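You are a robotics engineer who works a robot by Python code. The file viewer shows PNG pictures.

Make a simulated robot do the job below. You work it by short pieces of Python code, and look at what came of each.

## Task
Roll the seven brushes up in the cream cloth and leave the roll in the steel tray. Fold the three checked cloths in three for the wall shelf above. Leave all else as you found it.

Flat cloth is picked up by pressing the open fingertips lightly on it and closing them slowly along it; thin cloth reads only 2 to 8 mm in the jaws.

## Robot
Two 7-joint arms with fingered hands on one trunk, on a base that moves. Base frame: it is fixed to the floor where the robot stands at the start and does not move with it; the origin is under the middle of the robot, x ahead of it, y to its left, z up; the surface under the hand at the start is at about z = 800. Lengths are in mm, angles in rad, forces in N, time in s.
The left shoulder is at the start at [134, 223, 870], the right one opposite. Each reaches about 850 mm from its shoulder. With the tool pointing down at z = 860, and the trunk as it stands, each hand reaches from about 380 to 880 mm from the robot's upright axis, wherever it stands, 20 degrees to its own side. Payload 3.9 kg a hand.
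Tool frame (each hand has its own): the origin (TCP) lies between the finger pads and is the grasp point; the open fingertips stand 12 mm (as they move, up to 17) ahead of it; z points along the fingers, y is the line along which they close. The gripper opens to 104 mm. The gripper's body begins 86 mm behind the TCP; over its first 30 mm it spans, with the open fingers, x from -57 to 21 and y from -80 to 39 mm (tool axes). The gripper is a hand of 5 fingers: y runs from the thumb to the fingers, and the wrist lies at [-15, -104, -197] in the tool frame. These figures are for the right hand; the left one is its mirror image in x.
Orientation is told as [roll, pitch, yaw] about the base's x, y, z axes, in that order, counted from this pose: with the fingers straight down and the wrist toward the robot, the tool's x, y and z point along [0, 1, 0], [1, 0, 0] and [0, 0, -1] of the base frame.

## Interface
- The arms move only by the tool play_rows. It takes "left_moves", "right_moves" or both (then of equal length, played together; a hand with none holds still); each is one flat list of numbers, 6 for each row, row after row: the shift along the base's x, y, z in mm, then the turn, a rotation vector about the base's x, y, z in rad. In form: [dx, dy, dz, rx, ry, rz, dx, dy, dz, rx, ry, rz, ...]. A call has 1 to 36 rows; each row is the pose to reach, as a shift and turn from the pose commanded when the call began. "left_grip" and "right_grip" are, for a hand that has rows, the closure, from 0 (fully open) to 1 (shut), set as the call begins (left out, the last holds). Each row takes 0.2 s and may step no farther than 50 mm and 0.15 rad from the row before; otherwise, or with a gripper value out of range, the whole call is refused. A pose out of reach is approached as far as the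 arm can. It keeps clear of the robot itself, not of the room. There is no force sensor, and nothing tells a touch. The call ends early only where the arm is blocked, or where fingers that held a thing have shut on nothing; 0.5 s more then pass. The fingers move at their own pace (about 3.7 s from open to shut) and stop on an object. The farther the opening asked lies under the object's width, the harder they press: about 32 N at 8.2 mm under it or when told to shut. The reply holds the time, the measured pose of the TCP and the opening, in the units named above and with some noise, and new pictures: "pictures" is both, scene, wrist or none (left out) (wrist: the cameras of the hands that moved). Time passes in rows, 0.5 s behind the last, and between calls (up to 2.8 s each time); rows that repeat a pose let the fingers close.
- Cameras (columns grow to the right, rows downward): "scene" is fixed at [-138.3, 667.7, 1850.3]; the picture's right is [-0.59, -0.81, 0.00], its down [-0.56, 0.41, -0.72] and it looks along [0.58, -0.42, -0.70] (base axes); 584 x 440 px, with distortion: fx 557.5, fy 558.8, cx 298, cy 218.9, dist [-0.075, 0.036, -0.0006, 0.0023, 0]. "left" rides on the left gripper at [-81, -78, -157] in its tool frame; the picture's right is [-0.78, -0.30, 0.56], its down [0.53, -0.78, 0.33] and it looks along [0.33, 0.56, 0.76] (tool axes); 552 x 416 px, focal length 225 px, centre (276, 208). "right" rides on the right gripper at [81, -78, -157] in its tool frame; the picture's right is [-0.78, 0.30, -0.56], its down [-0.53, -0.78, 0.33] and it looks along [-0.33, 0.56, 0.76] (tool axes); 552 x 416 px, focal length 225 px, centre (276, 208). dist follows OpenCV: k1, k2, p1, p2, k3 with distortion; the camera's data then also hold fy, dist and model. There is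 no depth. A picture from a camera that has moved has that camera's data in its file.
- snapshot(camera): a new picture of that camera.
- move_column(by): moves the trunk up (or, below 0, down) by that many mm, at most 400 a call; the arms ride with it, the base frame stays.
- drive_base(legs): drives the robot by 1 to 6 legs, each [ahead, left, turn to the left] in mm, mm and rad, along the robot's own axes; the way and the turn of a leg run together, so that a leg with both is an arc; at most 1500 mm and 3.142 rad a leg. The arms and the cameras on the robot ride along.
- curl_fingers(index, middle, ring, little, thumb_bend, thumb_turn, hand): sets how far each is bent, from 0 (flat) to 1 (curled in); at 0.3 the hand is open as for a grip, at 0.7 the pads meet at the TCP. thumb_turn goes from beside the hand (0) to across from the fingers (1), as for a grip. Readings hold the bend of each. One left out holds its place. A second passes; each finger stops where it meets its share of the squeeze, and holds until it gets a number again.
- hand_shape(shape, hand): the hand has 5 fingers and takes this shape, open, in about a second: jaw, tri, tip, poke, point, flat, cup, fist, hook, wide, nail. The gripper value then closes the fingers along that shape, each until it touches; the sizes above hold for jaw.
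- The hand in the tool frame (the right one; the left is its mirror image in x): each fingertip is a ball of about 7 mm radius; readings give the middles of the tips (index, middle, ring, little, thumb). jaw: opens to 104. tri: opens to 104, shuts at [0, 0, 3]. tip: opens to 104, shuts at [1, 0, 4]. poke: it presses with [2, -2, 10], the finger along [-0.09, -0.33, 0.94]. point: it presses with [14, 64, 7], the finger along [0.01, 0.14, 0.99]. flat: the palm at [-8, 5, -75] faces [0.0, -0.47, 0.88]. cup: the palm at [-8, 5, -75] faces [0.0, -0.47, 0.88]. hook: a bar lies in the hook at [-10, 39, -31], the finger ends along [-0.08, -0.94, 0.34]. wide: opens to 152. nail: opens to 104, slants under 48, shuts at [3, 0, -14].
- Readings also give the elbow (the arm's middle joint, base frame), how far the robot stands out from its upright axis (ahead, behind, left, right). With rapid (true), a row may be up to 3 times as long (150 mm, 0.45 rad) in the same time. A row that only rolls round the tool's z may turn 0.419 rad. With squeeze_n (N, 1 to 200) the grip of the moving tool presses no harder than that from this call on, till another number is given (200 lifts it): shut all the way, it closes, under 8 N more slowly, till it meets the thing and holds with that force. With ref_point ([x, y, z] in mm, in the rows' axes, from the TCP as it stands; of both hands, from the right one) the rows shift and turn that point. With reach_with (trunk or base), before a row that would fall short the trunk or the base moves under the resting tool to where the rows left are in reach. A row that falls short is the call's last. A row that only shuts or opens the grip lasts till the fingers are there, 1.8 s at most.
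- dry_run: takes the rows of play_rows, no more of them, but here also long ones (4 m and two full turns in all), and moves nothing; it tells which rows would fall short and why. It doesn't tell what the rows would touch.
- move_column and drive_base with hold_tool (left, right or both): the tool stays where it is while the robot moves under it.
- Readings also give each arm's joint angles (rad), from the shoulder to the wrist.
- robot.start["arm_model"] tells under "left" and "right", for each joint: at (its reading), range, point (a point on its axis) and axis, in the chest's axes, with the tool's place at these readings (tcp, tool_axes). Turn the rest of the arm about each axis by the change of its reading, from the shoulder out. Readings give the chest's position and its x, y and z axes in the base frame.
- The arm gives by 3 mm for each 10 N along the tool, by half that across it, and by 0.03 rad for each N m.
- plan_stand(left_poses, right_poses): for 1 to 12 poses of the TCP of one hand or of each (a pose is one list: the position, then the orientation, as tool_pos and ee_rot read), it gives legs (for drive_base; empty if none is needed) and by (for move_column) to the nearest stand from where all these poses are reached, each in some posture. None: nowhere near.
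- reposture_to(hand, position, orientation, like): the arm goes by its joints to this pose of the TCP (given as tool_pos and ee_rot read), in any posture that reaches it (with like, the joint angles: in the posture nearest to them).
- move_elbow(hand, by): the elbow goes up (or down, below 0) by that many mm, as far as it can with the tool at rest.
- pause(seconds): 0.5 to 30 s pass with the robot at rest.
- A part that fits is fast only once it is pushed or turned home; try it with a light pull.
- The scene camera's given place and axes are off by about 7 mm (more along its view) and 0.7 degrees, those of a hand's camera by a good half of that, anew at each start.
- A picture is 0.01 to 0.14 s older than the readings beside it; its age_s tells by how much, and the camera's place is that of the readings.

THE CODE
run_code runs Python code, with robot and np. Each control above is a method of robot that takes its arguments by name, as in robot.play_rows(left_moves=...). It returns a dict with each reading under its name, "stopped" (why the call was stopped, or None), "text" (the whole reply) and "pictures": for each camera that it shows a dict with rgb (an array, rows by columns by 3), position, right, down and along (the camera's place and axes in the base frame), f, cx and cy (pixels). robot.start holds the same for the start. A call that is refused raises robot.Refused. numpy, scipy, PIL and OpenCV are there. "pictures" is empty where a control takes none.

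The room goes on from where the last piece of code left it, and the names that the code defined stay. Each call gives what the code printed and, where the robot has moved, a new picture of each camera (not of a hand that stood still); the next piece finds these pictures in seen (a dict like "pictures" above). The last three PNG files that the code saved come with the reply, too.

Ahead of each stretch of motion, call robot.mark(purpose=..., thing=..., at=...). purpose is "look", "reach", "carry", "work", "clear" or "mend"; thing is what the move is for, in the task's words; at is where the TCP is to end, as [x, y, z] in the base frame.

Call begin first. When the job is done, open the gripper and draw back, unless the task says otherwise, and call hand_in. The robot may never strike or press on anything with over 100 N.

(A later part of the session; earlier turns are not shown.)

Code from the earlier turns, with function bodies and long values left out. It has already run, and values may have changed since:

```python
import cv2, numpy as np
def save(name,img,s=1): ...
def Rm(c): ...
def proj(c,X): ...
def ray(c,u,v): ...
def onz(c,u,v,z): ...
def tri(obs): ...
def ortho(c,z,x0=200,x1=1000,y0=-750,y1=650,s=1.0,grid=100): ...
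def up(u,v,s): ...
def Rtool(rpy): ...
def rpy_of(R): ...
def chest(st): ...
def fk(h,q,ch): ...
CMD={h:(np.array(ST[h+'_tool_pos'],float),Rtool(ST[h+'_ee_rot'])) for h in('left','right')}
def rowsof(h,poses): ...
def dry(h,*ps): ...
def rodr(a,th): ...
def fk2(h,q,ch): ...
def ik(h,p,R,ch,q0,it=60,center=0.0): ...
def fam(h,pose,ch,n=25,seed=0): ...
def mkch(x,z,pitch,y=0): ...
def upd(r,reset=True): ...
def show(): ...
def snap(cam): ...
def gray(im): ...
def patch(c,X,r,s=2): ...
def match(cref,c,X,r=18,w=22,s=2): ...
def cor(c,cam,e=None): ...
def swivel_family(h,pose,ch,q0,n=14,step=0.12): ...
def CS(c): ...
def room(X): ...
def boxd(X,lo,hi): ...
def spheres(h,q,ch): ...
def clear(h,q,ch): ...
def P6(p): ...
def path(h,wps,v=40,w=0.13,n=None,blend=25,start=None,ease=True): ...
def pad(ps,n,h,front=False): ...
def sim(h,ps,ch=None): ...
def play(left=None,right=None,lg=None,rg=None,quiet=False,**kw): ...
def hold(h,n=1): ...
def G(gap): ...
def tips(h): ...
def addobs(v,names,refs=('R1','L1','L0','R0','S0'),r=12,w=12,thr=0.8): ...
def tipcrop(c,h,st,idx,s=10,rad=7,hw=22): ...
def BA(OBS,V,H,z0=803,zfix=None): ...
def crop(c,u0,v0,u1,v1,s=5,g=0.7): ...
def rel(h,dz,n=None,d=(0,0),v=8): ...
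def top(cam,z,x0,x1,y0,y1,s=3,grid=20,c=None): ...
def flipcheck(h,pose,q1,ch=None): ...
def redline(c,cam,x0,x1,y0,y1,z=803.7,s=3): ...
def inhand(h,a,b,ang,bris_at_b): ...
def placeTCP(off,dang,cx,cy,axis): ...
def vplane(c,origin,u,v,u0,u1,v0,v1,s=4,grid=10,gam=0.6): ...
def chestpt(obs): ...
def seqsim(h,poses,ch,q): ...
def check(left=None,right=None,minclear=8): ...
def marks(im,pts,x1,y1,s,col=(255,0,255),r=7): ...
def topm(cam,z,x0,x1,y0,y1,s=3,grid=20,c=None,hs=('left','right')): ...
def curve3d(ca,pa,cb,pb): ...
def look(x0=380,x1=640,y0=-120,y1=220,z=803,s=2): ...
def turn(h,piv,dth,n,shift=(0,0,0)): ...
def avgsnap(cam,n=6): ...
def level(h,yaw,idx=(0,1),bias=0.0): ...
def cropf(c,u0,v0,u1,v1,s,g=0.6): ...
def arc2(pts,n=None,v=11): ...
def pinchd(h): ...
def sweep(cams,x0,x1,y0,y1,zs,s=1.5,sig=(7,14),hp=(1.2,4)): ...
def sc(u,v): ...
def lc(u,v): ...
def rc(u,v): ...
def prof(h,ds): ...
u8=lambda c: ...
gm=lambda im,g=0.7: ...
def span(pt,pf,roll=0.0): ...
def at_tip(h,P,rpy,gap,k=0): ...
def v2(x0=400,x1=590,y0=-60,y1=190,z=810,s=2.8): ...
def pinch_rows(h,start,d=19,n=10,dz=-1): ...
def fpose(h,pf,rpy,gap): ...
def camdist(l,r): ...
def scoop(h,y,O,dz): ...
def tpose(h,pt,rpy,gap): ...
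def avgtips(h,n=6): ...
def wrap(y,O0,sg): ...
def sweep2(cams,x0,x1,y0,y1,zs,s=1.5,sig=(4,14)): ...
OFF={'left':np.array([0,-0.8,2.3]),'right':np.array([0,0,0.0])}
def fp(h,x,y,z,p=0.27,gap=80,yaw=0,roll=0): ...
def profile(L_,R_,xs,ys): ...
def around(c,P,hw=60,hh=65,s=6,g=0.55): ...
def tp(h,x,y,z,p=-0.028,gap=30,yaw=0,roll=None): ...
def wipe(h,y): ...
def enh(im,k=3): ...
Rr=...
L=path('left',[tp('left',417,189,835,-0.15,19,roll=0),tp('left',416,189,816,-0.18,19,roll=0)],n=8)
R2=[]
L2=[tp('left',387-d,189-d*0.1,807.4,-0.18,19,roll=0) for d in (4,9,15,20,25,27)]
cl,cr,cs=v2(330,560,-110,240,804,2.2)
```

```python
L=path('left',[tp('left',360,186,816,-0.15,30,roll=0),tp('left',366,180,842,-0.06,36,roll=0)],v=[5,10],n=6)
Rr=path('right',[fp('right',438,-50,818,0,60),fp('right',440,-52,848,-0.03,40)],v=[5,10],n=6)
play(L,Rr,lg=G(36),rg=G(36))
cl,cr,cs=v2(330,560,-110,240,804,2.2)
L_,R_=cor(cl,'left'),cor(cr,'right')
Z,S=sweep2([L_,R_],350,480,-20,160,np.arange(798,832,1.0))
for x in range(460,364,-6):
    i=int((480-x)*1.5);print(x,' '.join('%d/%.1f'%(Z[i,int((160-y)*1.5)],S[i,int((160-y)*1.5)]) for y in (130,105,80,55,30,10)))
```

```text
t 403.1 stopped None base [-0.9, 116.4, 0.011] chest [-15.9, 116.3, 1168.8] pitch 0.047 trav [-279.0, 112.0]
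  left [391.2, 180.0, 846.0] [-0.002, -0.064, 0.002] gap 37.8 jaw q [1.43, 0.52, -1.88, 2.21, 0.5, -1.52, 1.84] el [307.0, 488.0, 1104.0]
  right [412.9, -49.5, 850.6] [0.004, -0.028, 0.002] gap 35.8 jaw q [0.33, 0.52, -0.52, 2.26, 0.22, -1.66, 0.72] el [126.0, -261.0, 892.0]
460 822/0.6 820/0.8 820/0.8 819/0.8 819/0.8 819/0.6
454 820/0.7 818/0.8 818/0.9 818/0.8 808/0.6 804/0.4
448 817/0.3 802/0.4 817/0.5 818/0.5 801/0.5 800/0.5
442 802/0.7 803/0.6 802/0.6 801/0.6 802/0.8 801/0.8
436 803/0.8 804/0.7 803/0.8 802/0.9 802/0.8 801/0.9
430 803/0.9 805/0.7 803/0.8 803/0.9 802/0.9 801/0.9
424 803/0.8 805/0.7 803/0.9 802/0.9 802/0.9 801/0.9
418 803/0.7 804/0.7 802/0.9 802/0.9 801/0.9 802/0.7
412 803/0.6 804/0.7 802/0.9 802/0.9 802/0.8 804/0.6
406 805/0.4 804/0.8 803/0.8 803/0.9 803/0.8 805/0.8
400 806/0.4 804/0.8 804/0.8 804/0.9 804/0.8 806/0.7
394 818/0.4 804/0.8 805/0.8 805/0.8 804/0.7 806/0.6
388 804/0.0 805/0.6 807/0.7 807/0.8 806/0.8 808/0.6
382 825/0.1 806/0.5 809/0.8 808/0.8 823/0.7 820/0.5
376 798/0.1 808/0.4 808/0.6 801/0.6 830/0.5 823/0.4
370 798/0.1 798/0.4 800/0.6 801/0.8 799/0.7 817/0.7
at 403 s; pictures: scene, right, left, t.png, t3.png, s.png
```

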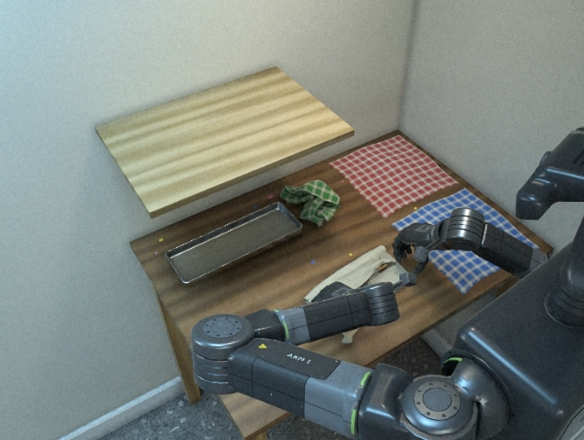

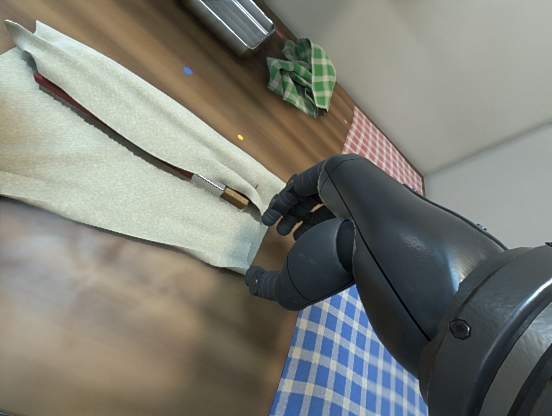

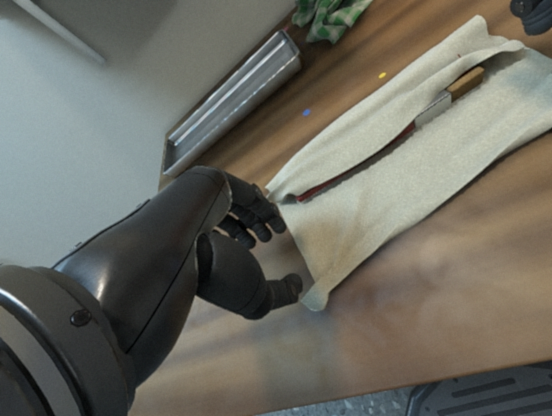

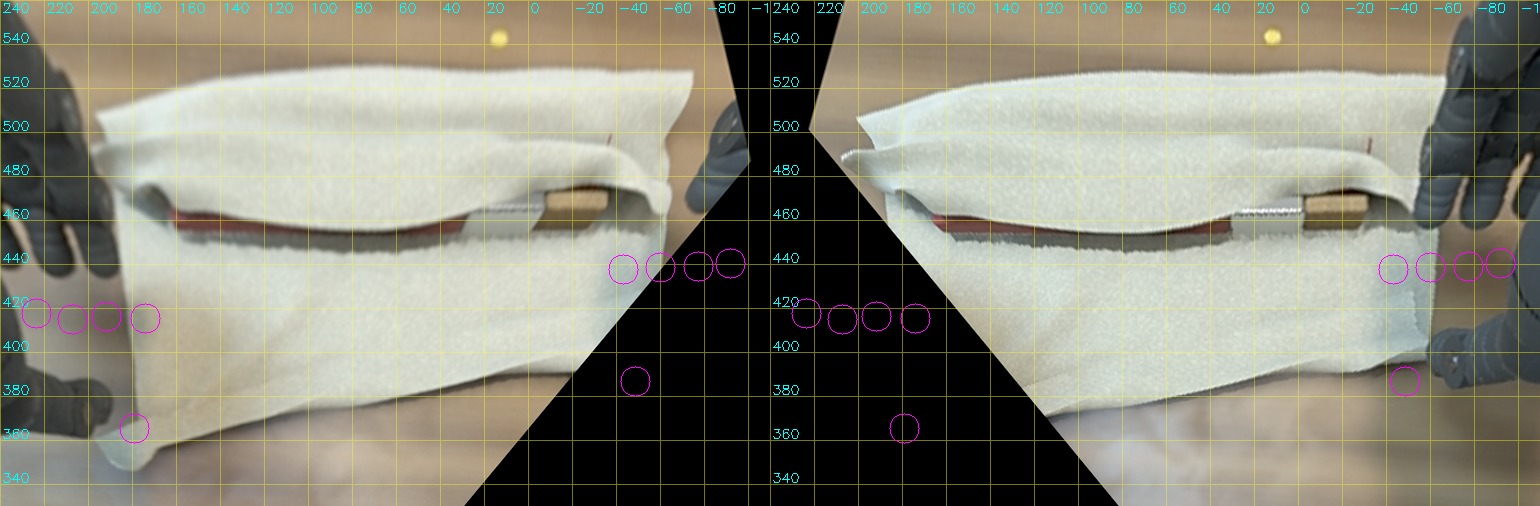

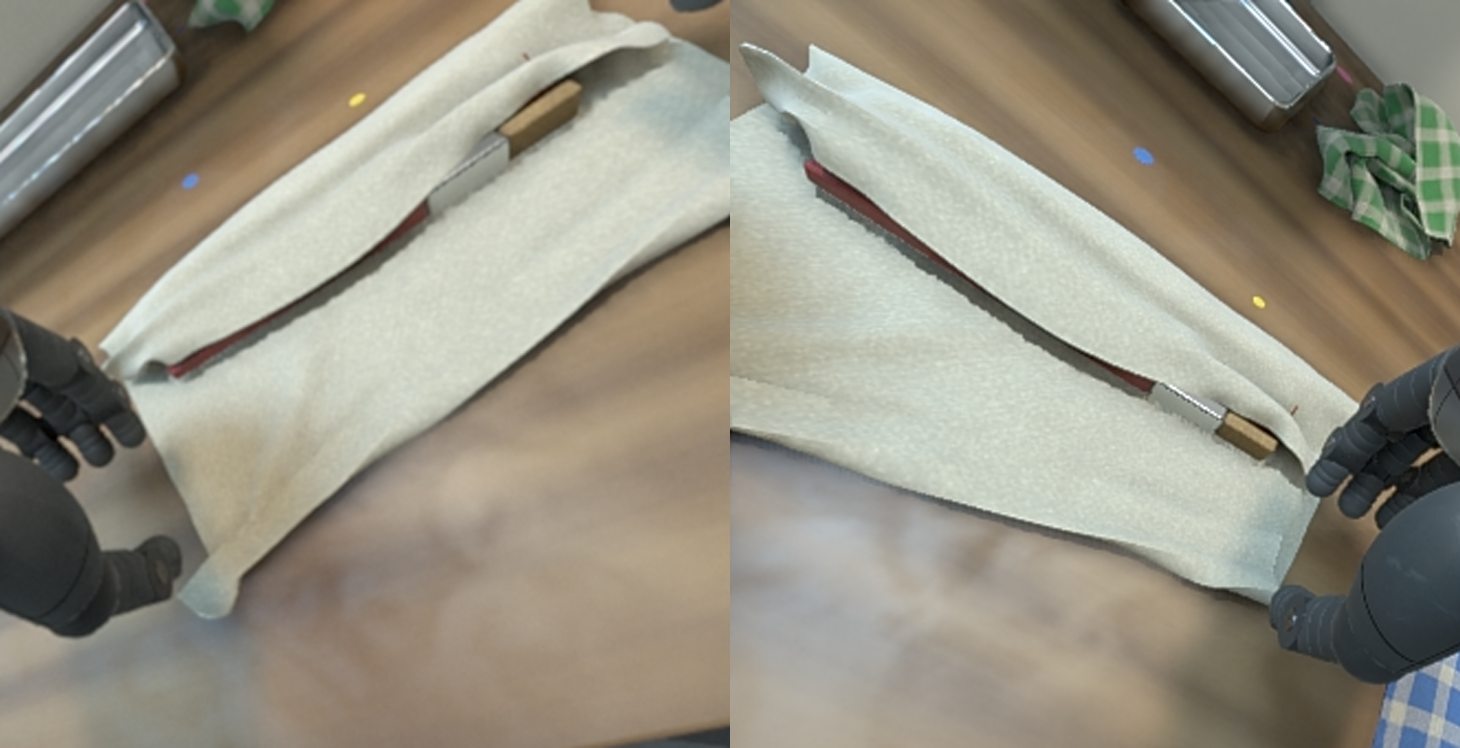

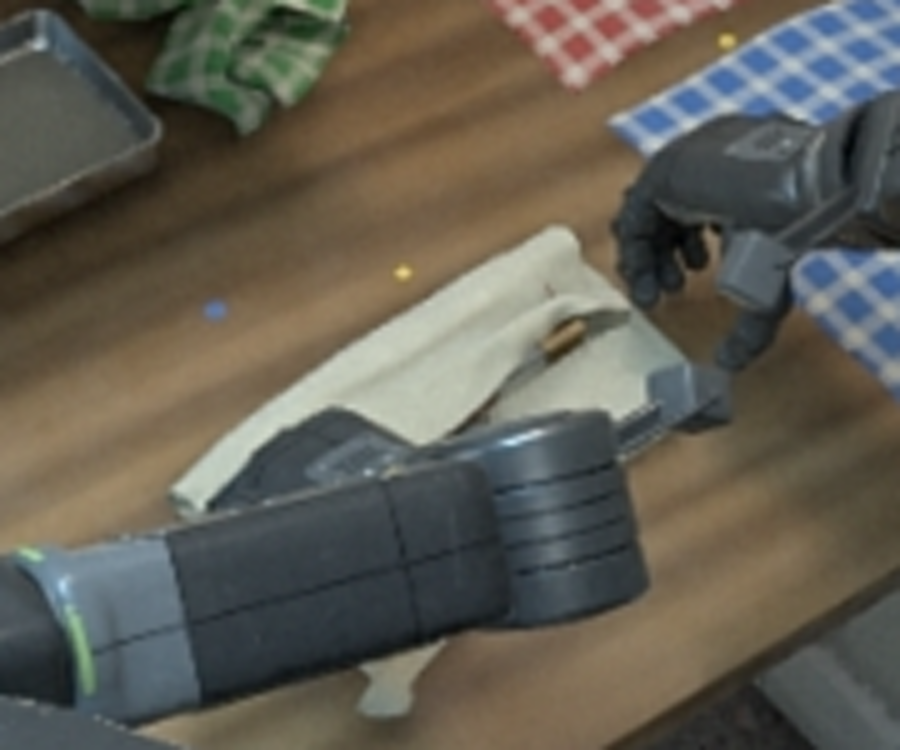

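```python
save('t.png',np.hstack([enh(topm('left',803,330,430,120,220,7,10,c=u8(cl)),2),enh(topm('right',803,360,460,-80,20,7,10,c=u8(cr)),2)]))
(Pl,Rl),gl=span([340,165,806.6],[374,165,808.0],0);(Pr,Rg),gr=span([381,-42,806.6],[417,-42,808.0],0)
Pl=Pl+OFF['left'];print(Pl,gl,Pr,gr,rpy_of(Rl),rpy_of(Rg))
L=path('left',[(Pl+[0,2,20],Rl),(Pl+[0,0,5],Rl),(Pl,Rl)],v=[12,8,4],n=8)
Rr=path('right',[(Pr+[0,-1,20],Rg),(Pr+[0,0,5],Rg),(Pr,Rg)],v=[12,8,4],n=8)
print(camdist(L,Rr));check(L,Rr)
```

```text
[356.74667984 164.2        812.78995751] 20.028811322172274 [398.76067217 -42.         810.49103779] 22.027211937645134 [ 0.         -0.07924546  0.        ] [ 0.         -0.07485985  0.        ]
61.46830312038774
left 8 {'clear': (48, 'table', 'knuck'), 'err': np.float64(0.2), 'margin': np.float64(0.25), 'q': [1.34, 0.44, -1.94, 2.23, 0.39, -1.61, 1.95], 'el': [311.0, 464.0, 1075.0]}
right 8 {'clear': (46, 'table', 'knuck'), 'err': np.float64(0.2), 'margin': np.float64(0.22), 'q': [0.21, 0.54, -0.58, 2.26, 0.08, -1.52, 0.77], 'el': [92.0, -265.0, 883.0]}
['every row is in reach']
at 403 s; pictures: scene, t.png
```

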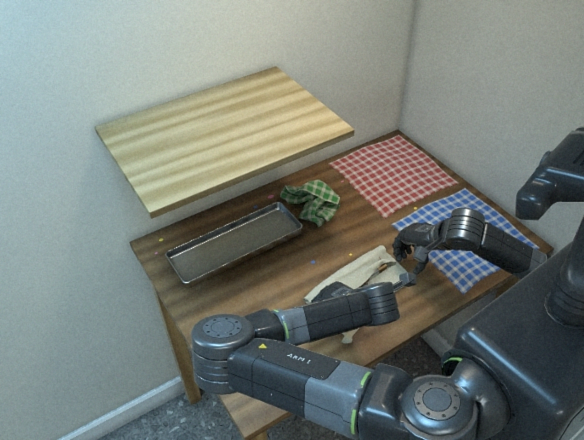

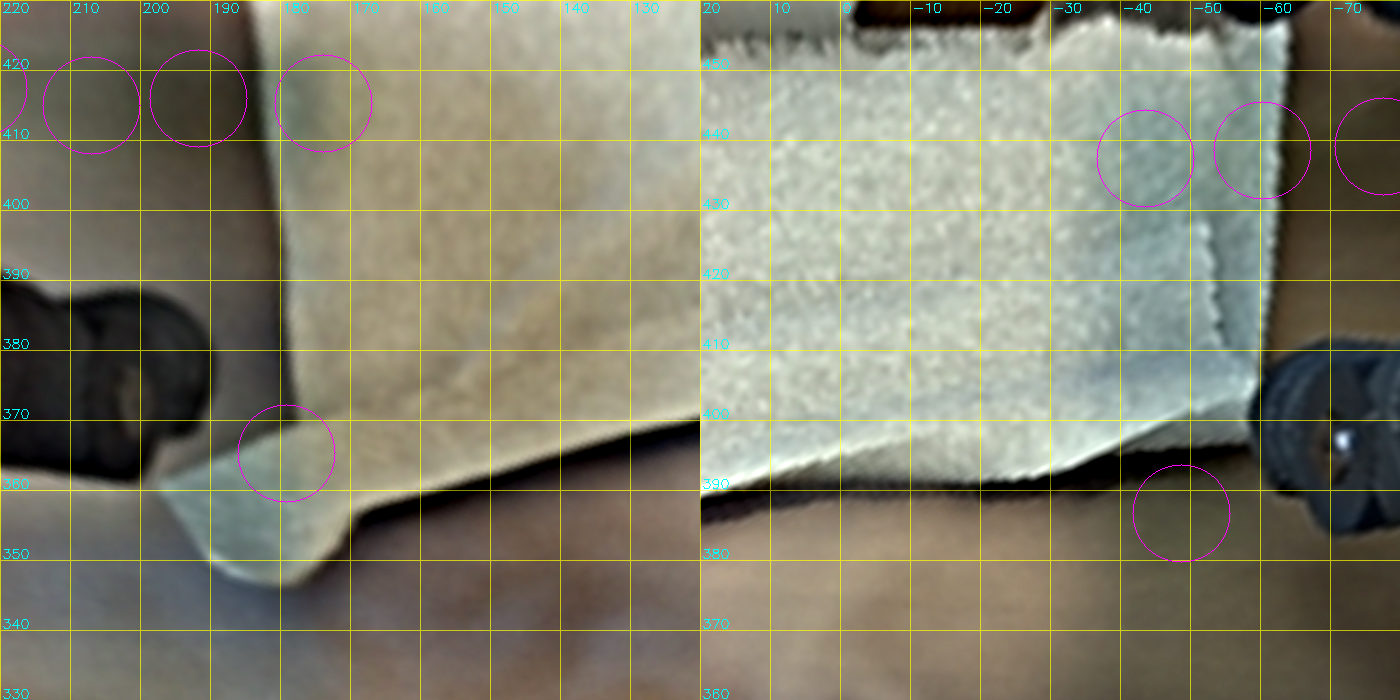

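```python
(Pl,Rl),gl=span([345,165,806.4],[388,165,806.6],0);(Pr,Rg),gr=span([383,-38,806.4],[421,-38,808.0],0)
Pl=Pl+OFF['left']
L=path('left',[(Pl+[0,2,20],Rl),(Pl+[0,0,5],Rl),(Pl,Rl)],v=[12,8,4],n=8)
Rr=path('right',[(Pr+[0,-1,20],Rg),(Pr+[0,0,5],Rg),(Pr,Rg)],v=[12,8,4],n=8)
print(camdist(L,Rr))
robot.mark(purpose='work',thing='cream cloth',at=Pl.round().tolist())
play(L,Rr,lg=G(gl),rg=G(gr),quiet=True)
print(tips('left').round(1)[[0,1,4]],tips('right').round(1)[[0,1,4]])
cl=avgsnap('left',3);cr=avgsnap('right',3)
save('t.png',np.hstack([enh(cropf(cl,240,170,400,330,4.5,1.0),1.6),enh(cropf(cr,150,170,310,330,4.5,1.0),1.6)]))
```

```text
49.88152362633566
[[386.1 158.6 809.8]
 [387.  175.4 809.6]
 [344.  165.2 809.2]] [[420.9 -32.1 810.6]
 [420.9 -48.6 810.9]
 [382.1 -37.7 809.1]]
at 405 s; pictures: scene, right, left, t.png
```

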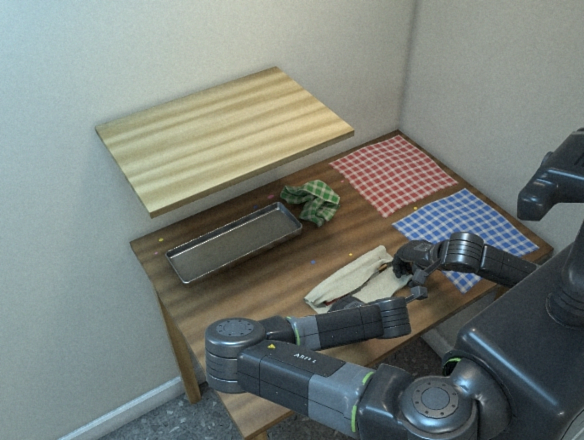

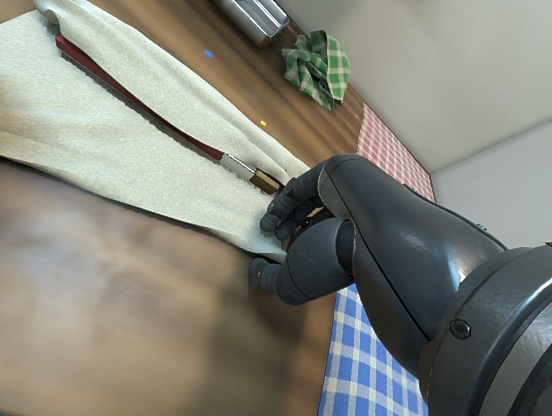

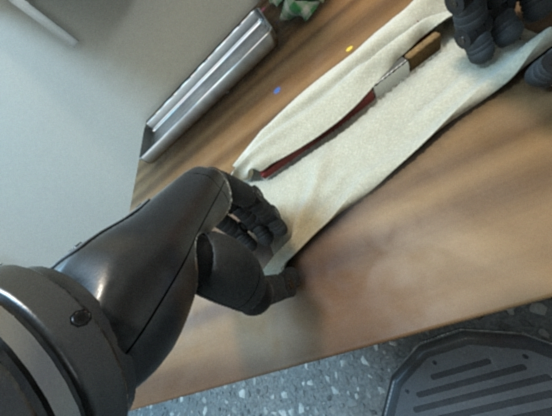

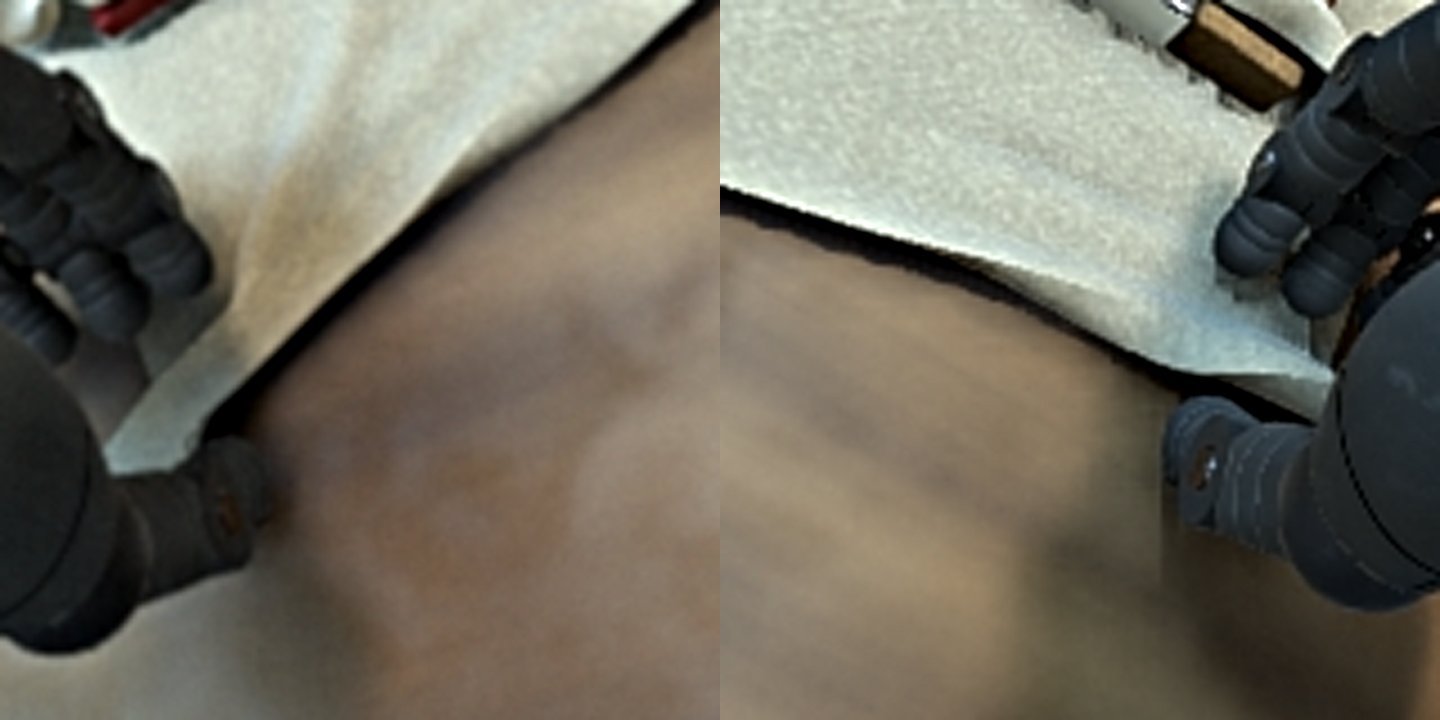

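```python
def closerows(h,d,n=7,dz=0.8,k=5):
    p,R=CMD[h];u=R[:,1].copy();u[2]=0;u/=np.linalg.norm(u)
    return [(p+u*d*min(1,(i+1)/k)+[0,0,dz*min(1,(i+1)/k)],R) for i in range(n)]
play(closerows('left',12),closerows('right',10),lg=1,rg=1,squeeze_n=14)
print(pinchd('left'),pinchd('right'))
cl=avgsnap('left',3);cr=avgsnap('right',3)
save('t.png',np.hstack([enh(cropf(cl,240,120,440,330,3.8,1.0),1.6),enh(cropf(cr,110,120,310,330,3.8,1.0),1.6)]))
```

```text
t 407.2 stopped None base [-0.9, 116.4, 0.011] chest [-17.5, 116.4, 1168.7] pitch 0.046 trav [-279.0, 112.0]
  left [376.4, 164.3, 813.6] [-0.005, -0.038, 0.0] gap 0.0 jaw q [1.36, 0.45, -1.91, 2.16, 0.45, -1.52, 1.89] el [311.0, 470.0, 1081.0]
  right [410.8, -37.4, 813.3] [0.002, -0.075, 0.004] gap 0.0 jaw q [0.25, 0.52, -0.58, 2.22, 0.08, -1.51, 0.75] el [101.0, -257.0, 882.0]
[15.3 15.4] [14.3 15.2]
at 407 s; pictures: scene, right, left, t.png
```

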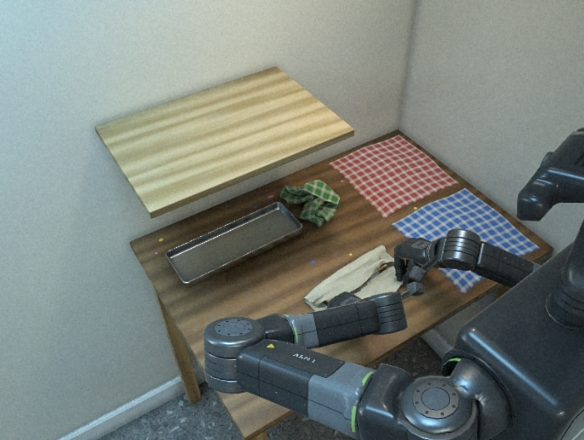

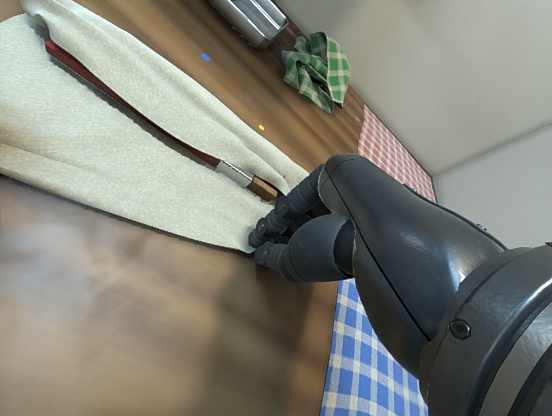

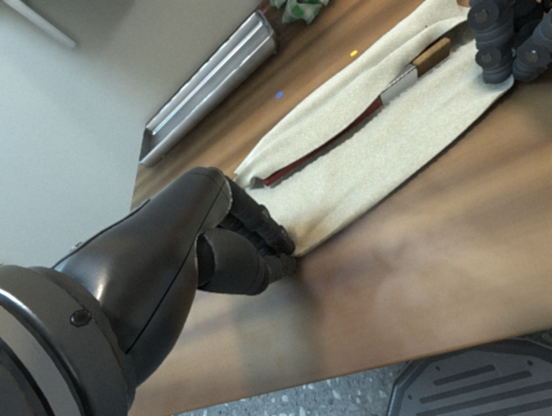

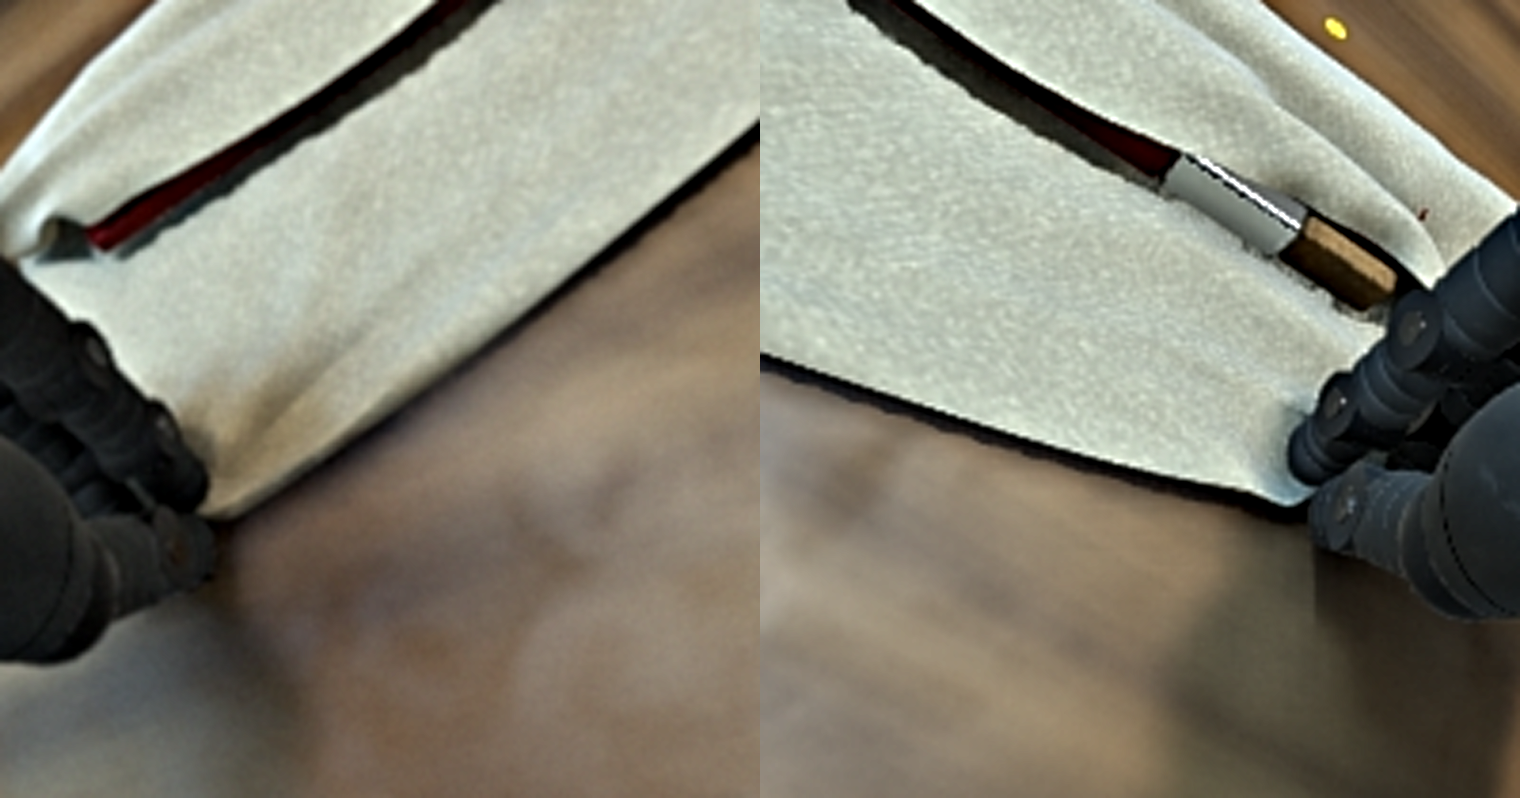

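```python
def arc2(h,y,r,angs,ps,cx=457,ext=None):
    out=[]
    for i,(a,p) in enumerate(zip(angs,ps)):
        e=0 if ext is None else ext[i]
        out.append((np.array([cx-(r+e)*np.cos(a),y,813+(r+e)*np.sin(a)])+OFF[h]*[0,0,1],Rtool([0,p,0])))
    return out
angs=np.radians([6,16,28,41,54,66,77,86,92,96,98]);ps=np.linspace(-0.05,0.12,11);ext=[0,0,0,0,0,1,3,6,9,12,14]
L=arc2('left',167,80,angs,ps,ext=ext);Rr=arc2('right',-39,46,angs,ps,ext=ext)
print(L[-1][0],Rr[-1][0],camdist(L,Rr))
if check(L,Rr):
    robot.mark(purpose='work',thing='cream cloth',at=[560,167,835])
    play(L,Rr)
print(pinchd('left'),pinchd('right'))
cl,cr,cs=v2(400,600,-110,240,815,2.2)
```

```text
[470.08227149 167.         908.38519846] [465.35038606 -39.         872.41608412] 55.79998433382448
left 11 {'clear': (59, 'table', 'knuck'), 'err': np.float64(0.4), 'margin': np.float64(0.32), 'q': [1.59, 0.47, -1.69, 1.87, 0.98, -1.38, 1.48], 'el': [317.0, 474.0, 1153.0]}
right 11 {'clear': (52, 'table', 'elbow'), 'err': np.float64(0.3), 'margin': np.float64(0.2), 'q': [0.59, 0.4, -0.5, 2.0, 0.37, -1.81, 0.63], 'el': [200.0, -223.0, 911.0]}
['every row is in reach']
t 410.3 stopped None base [-0.9, 116.4, 0.011] chest [-14.8, 116.4, 1167.8] pitch 0.049 trav [-279.0, 112.0]
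  left [469.3, 166.6, 905.8] [-0.002, 0.117, 0.002] gap 0.0 jaw q [1.58, 0.47, -1.69, 1.89, 0.96, -1.38, 1.5] el [320.0, 475.0, 1149.0]
  right [465.3, -37.9, 872.0] [0.0, 0.119, 0.003] gap 0.0 jaw q [0.58, 0.4, -0.5, 2.01, 0.36, -1.8, 0.63] el [198.0, -223.0, 909.0]
[13.  15.3] [12.3 15.3]
at 410 s; pictures: scene, right, left, t.png, t3.png, s.png
```

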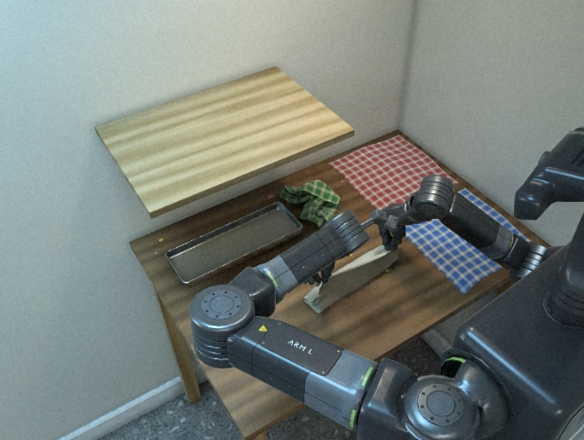

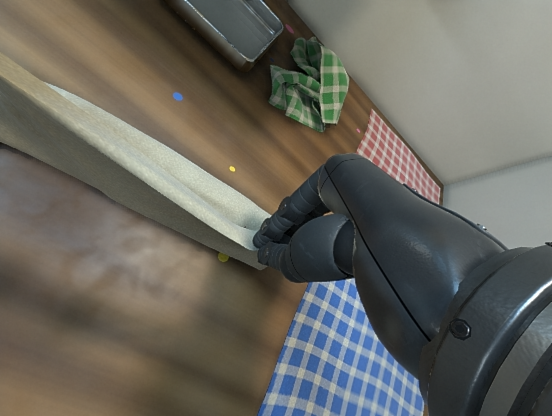

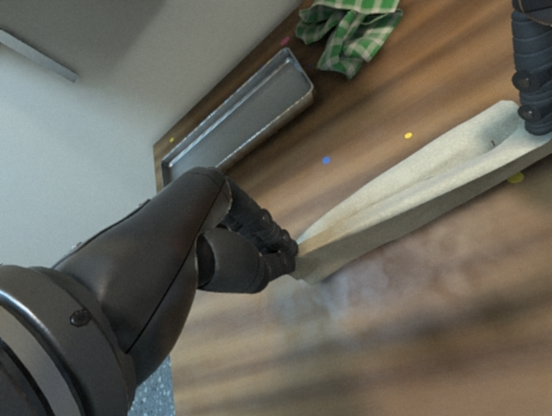

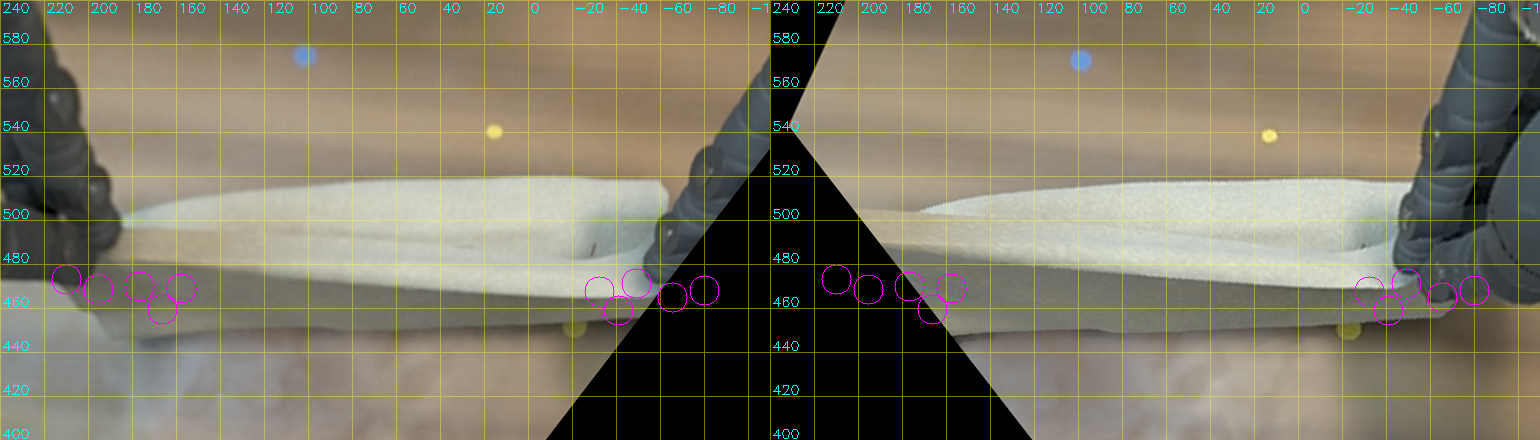

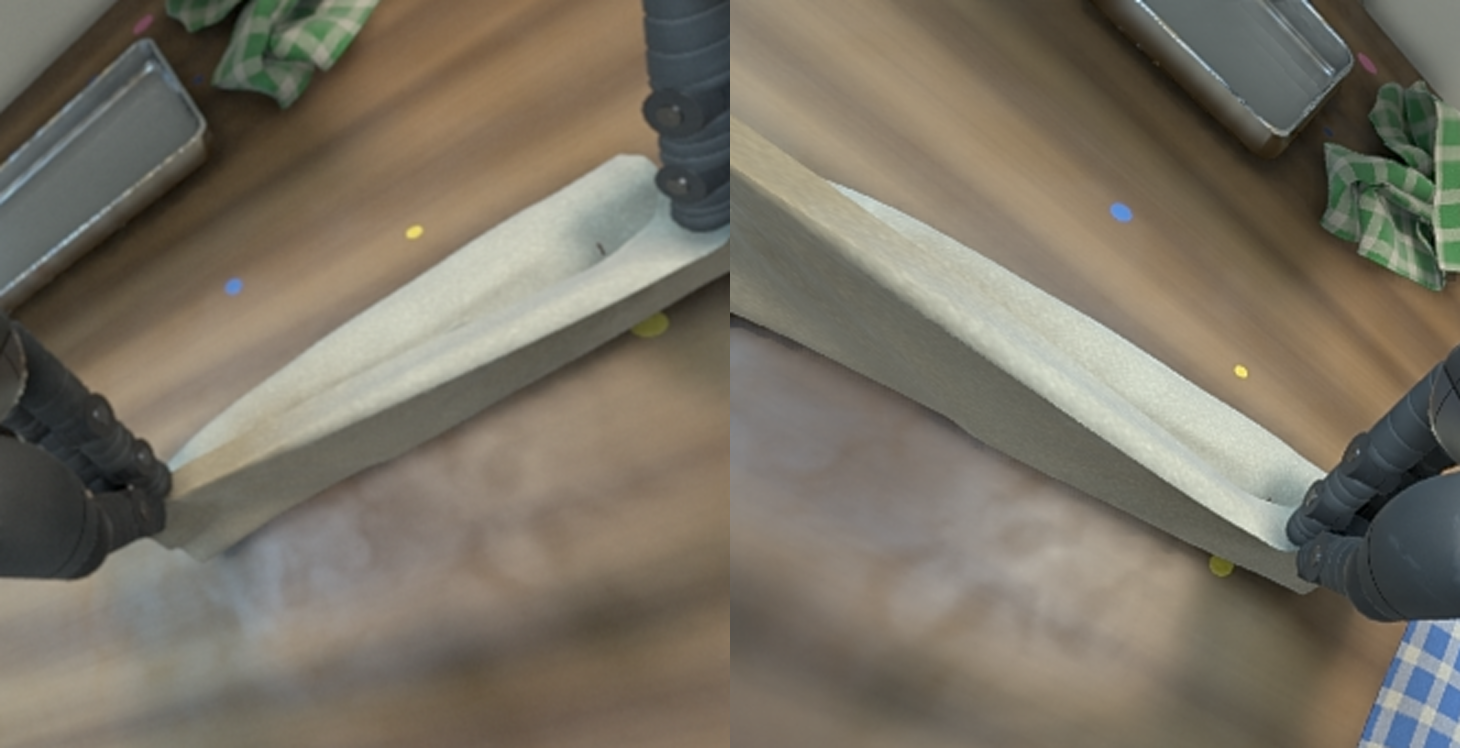

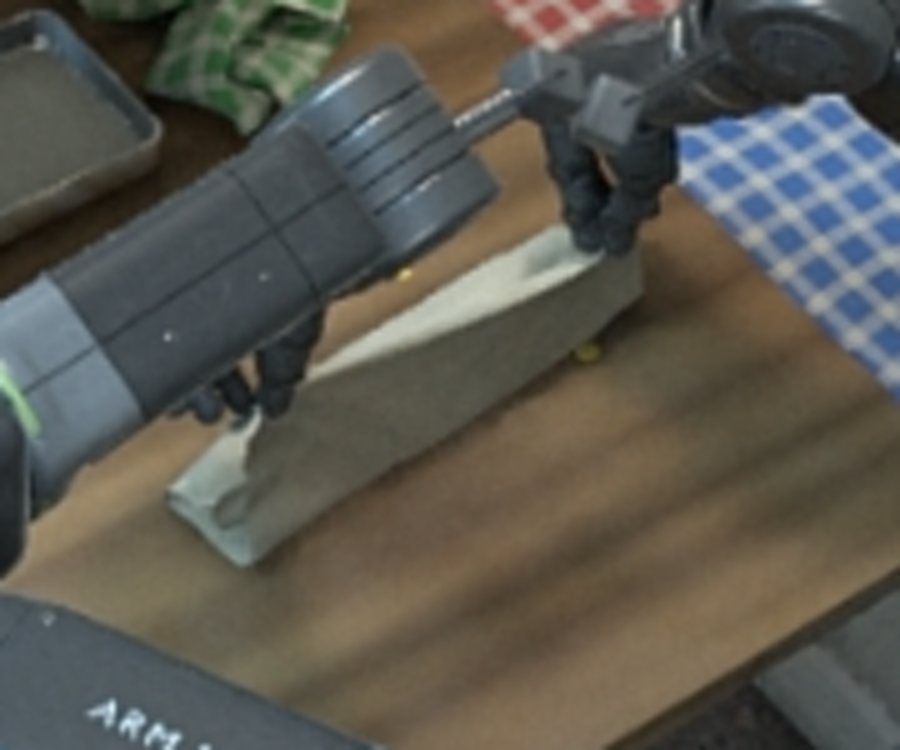

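```python
ds=[(0,0,3),(0.5,0,8),(1,0,13),(2,0,17),(2,0,19)]
play(prof('left',ds),prof('right',ds))
print(pinchd('left'),pinchd('right'))
cl,cr,cs=v2(420,560,-110,240,810,2.2)
save('t3.png',np.hstack([gm(topm('left',803,420,560,-110,240,2.2,20,c=u8(cl))),gm(topm('scene',803,420,560,-110,240,2.2,20,c=u8(cs)))]))
save('s.png',cropf(cs,295,235,405,335,8,0.8))
```

```text
t 411.7 stopped None base [-0.9, 116.4, 0.011] chest [-14.8, 116.4, 1167.8] pitch 0.049 trav [-279.0, 112.0]
  left [472.0, 166.6, 924.0] [-0.003, 0.117, 0.002] gap 0.0 jaw q [1.61, 0.48, -1.67, 1.89, 1.0, -1.4, 1.48] el [320.0, 476.0, 1158.0]
  right [468.0, -37.9, 890.5] [-0.002, 0.117, 0.003] gap 0.0 jaw q [0.62, 0.39, -0.49, 2.02, 0.38, -1.85, 0.62] el [209.0, -220.0, 915.0]
[13.  15.3] [12.3 15.3]
at 412 s; pictures: scene, right, left, t.png, t3.png, s.png
```

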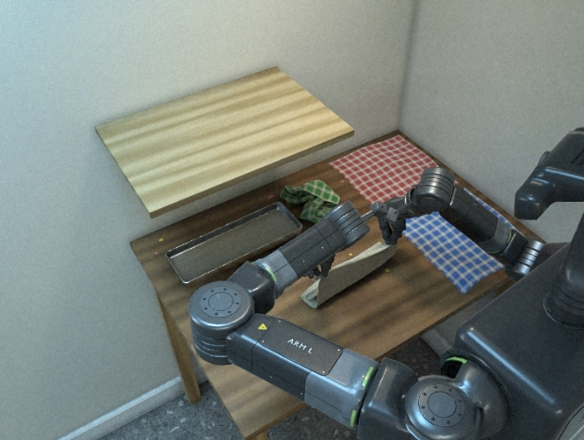

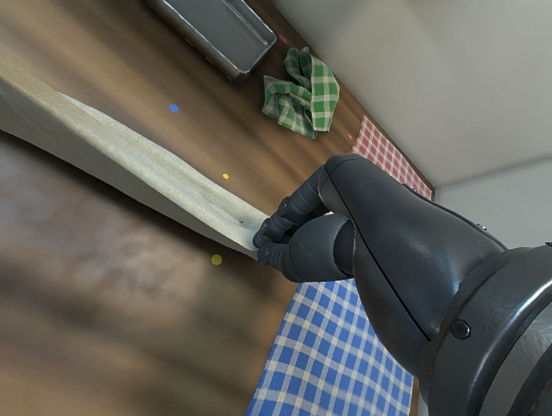

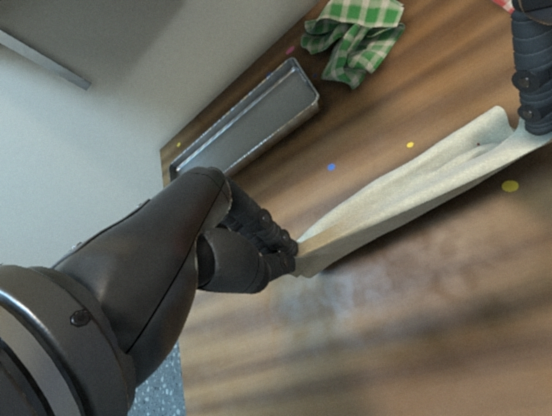

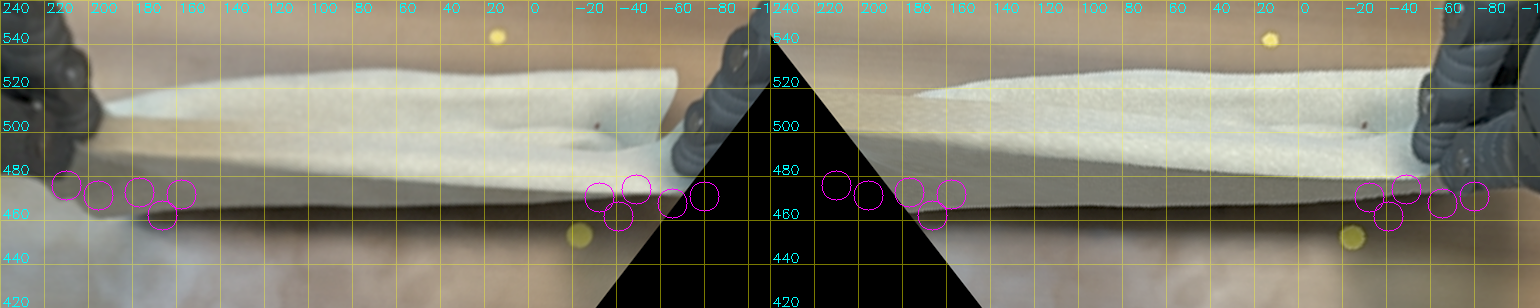

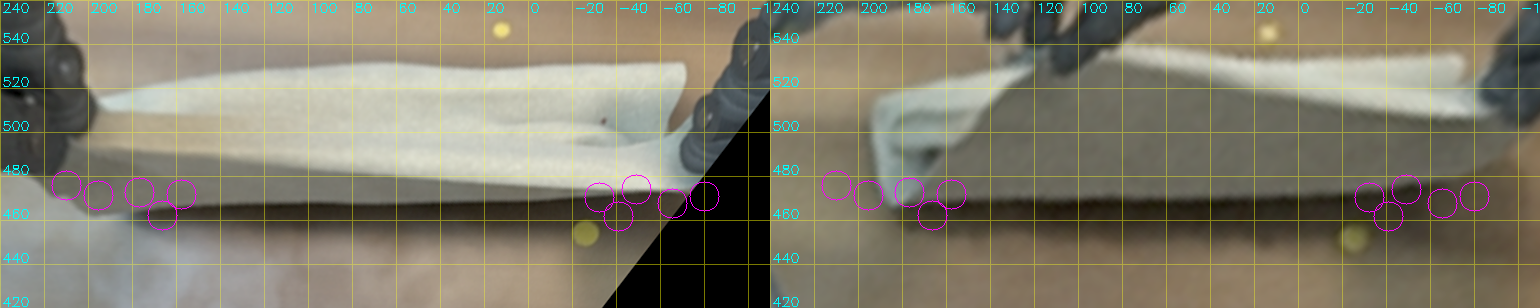

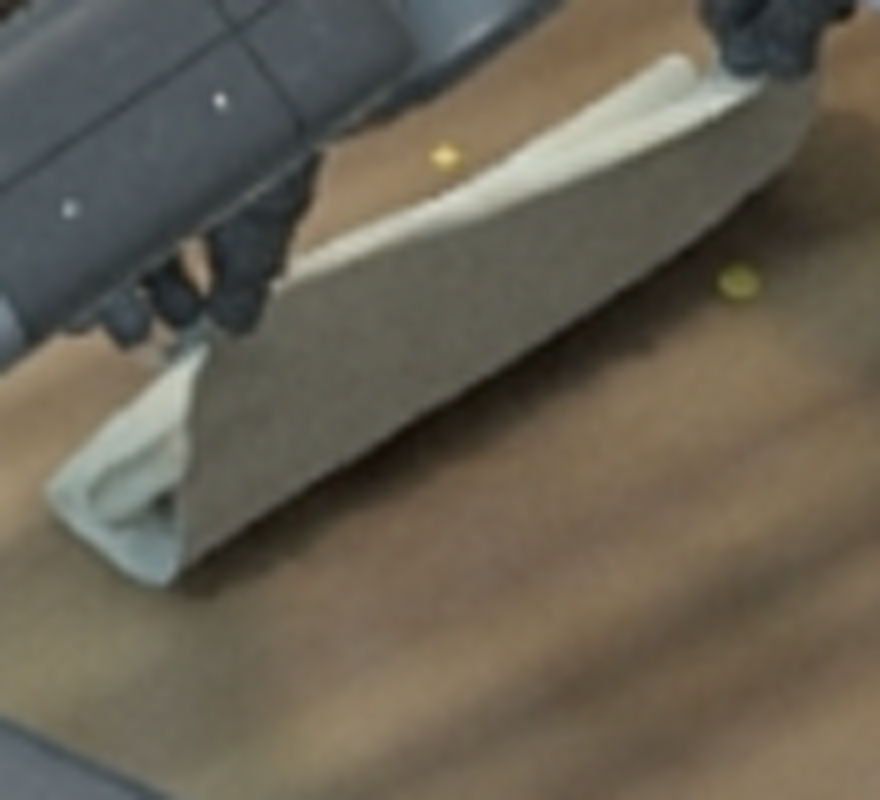

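```python
def arc3(h,y,r,angs,ps,ext,c=(471,828)):
    return [(np.array([c[0]+(r+e)*np.cos(a),y,c[1]+11+(r+e)*np.sin(a)])+OFF[h]*[0,0,1],Rtool([0,p,0])) for a,p,e in zip(angs,ps,ext)]
angs=np.radians([86,77,66,55,44,34,26,21]);ps=np.linspace(0.12,0.3,8);ext=[2,4,6,8,10,11,12,13]
L=arc3('left',168,85,angs,ps,ext);Rr=arc3('right',-40,52,angs,ps,ext)
print(L[-1][0],Rr[-1][0],camdist(L,Rr))
if check(L,Rr): play(L,Rr)
print(pinchd('left'),pinchd('right'))
cl,cr,cs=v2(440,620,-110,240,815,2.2)
save('s.png',cropf(cs,280,220,400,330,8,0.8))
```

```text
[562.4908818  168.         876.42005906] [531.68272772 -40.         862.29391672] 57.13746804629156
left 8 {'clear': (18, 'shelf', 'wrist'), 'err': np.float64(0.3), 'margin': np.float64(0.6), 'q': [1.53, 0.3, -1.65, 1.29, 1.22, -1.27, 1.05], 'el': [338.0, 421.0, 1133.0]}
right 8 {'clear': (52, 'table', 'elbow'), 'err': np.float64(0.3), 'margin': np.float64(0.14), 'q': [0.8, 0.3, -0.5, 1.58, 0.45, -1.8, 0.5], 'el': [257.0, -192.0, 944.0]}
['every row is in reach']
t 413.8 stopped None base [-0.9, 116.4, 0.011] chest [-13.9, 116.3, 1168.1] pitch 0.049 trav [-279.0, 112.0]
  left [561.4, 167.1, 873.6] [-0.004, 0.305, -0.002] gap 0.0 jaw q [1.52, 0.3, -1.65, 1.3, 1.22, -1.26, 1.06] el [337.0, 423.0, 1131.0]
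  right [532.4, -38.4, 861.8] [0.002, 0.298, 0.005] gap 0.0 jaw q [0.79, 0.3, -0.5, 1.58, 0.45, -1.79, 0.5] el [254.0, -191.0, 943.0]
[13.  15.3] [12.3 15.3]
at 414 s; pictures: scene, right, left, t.png, t3.png, s.png
```

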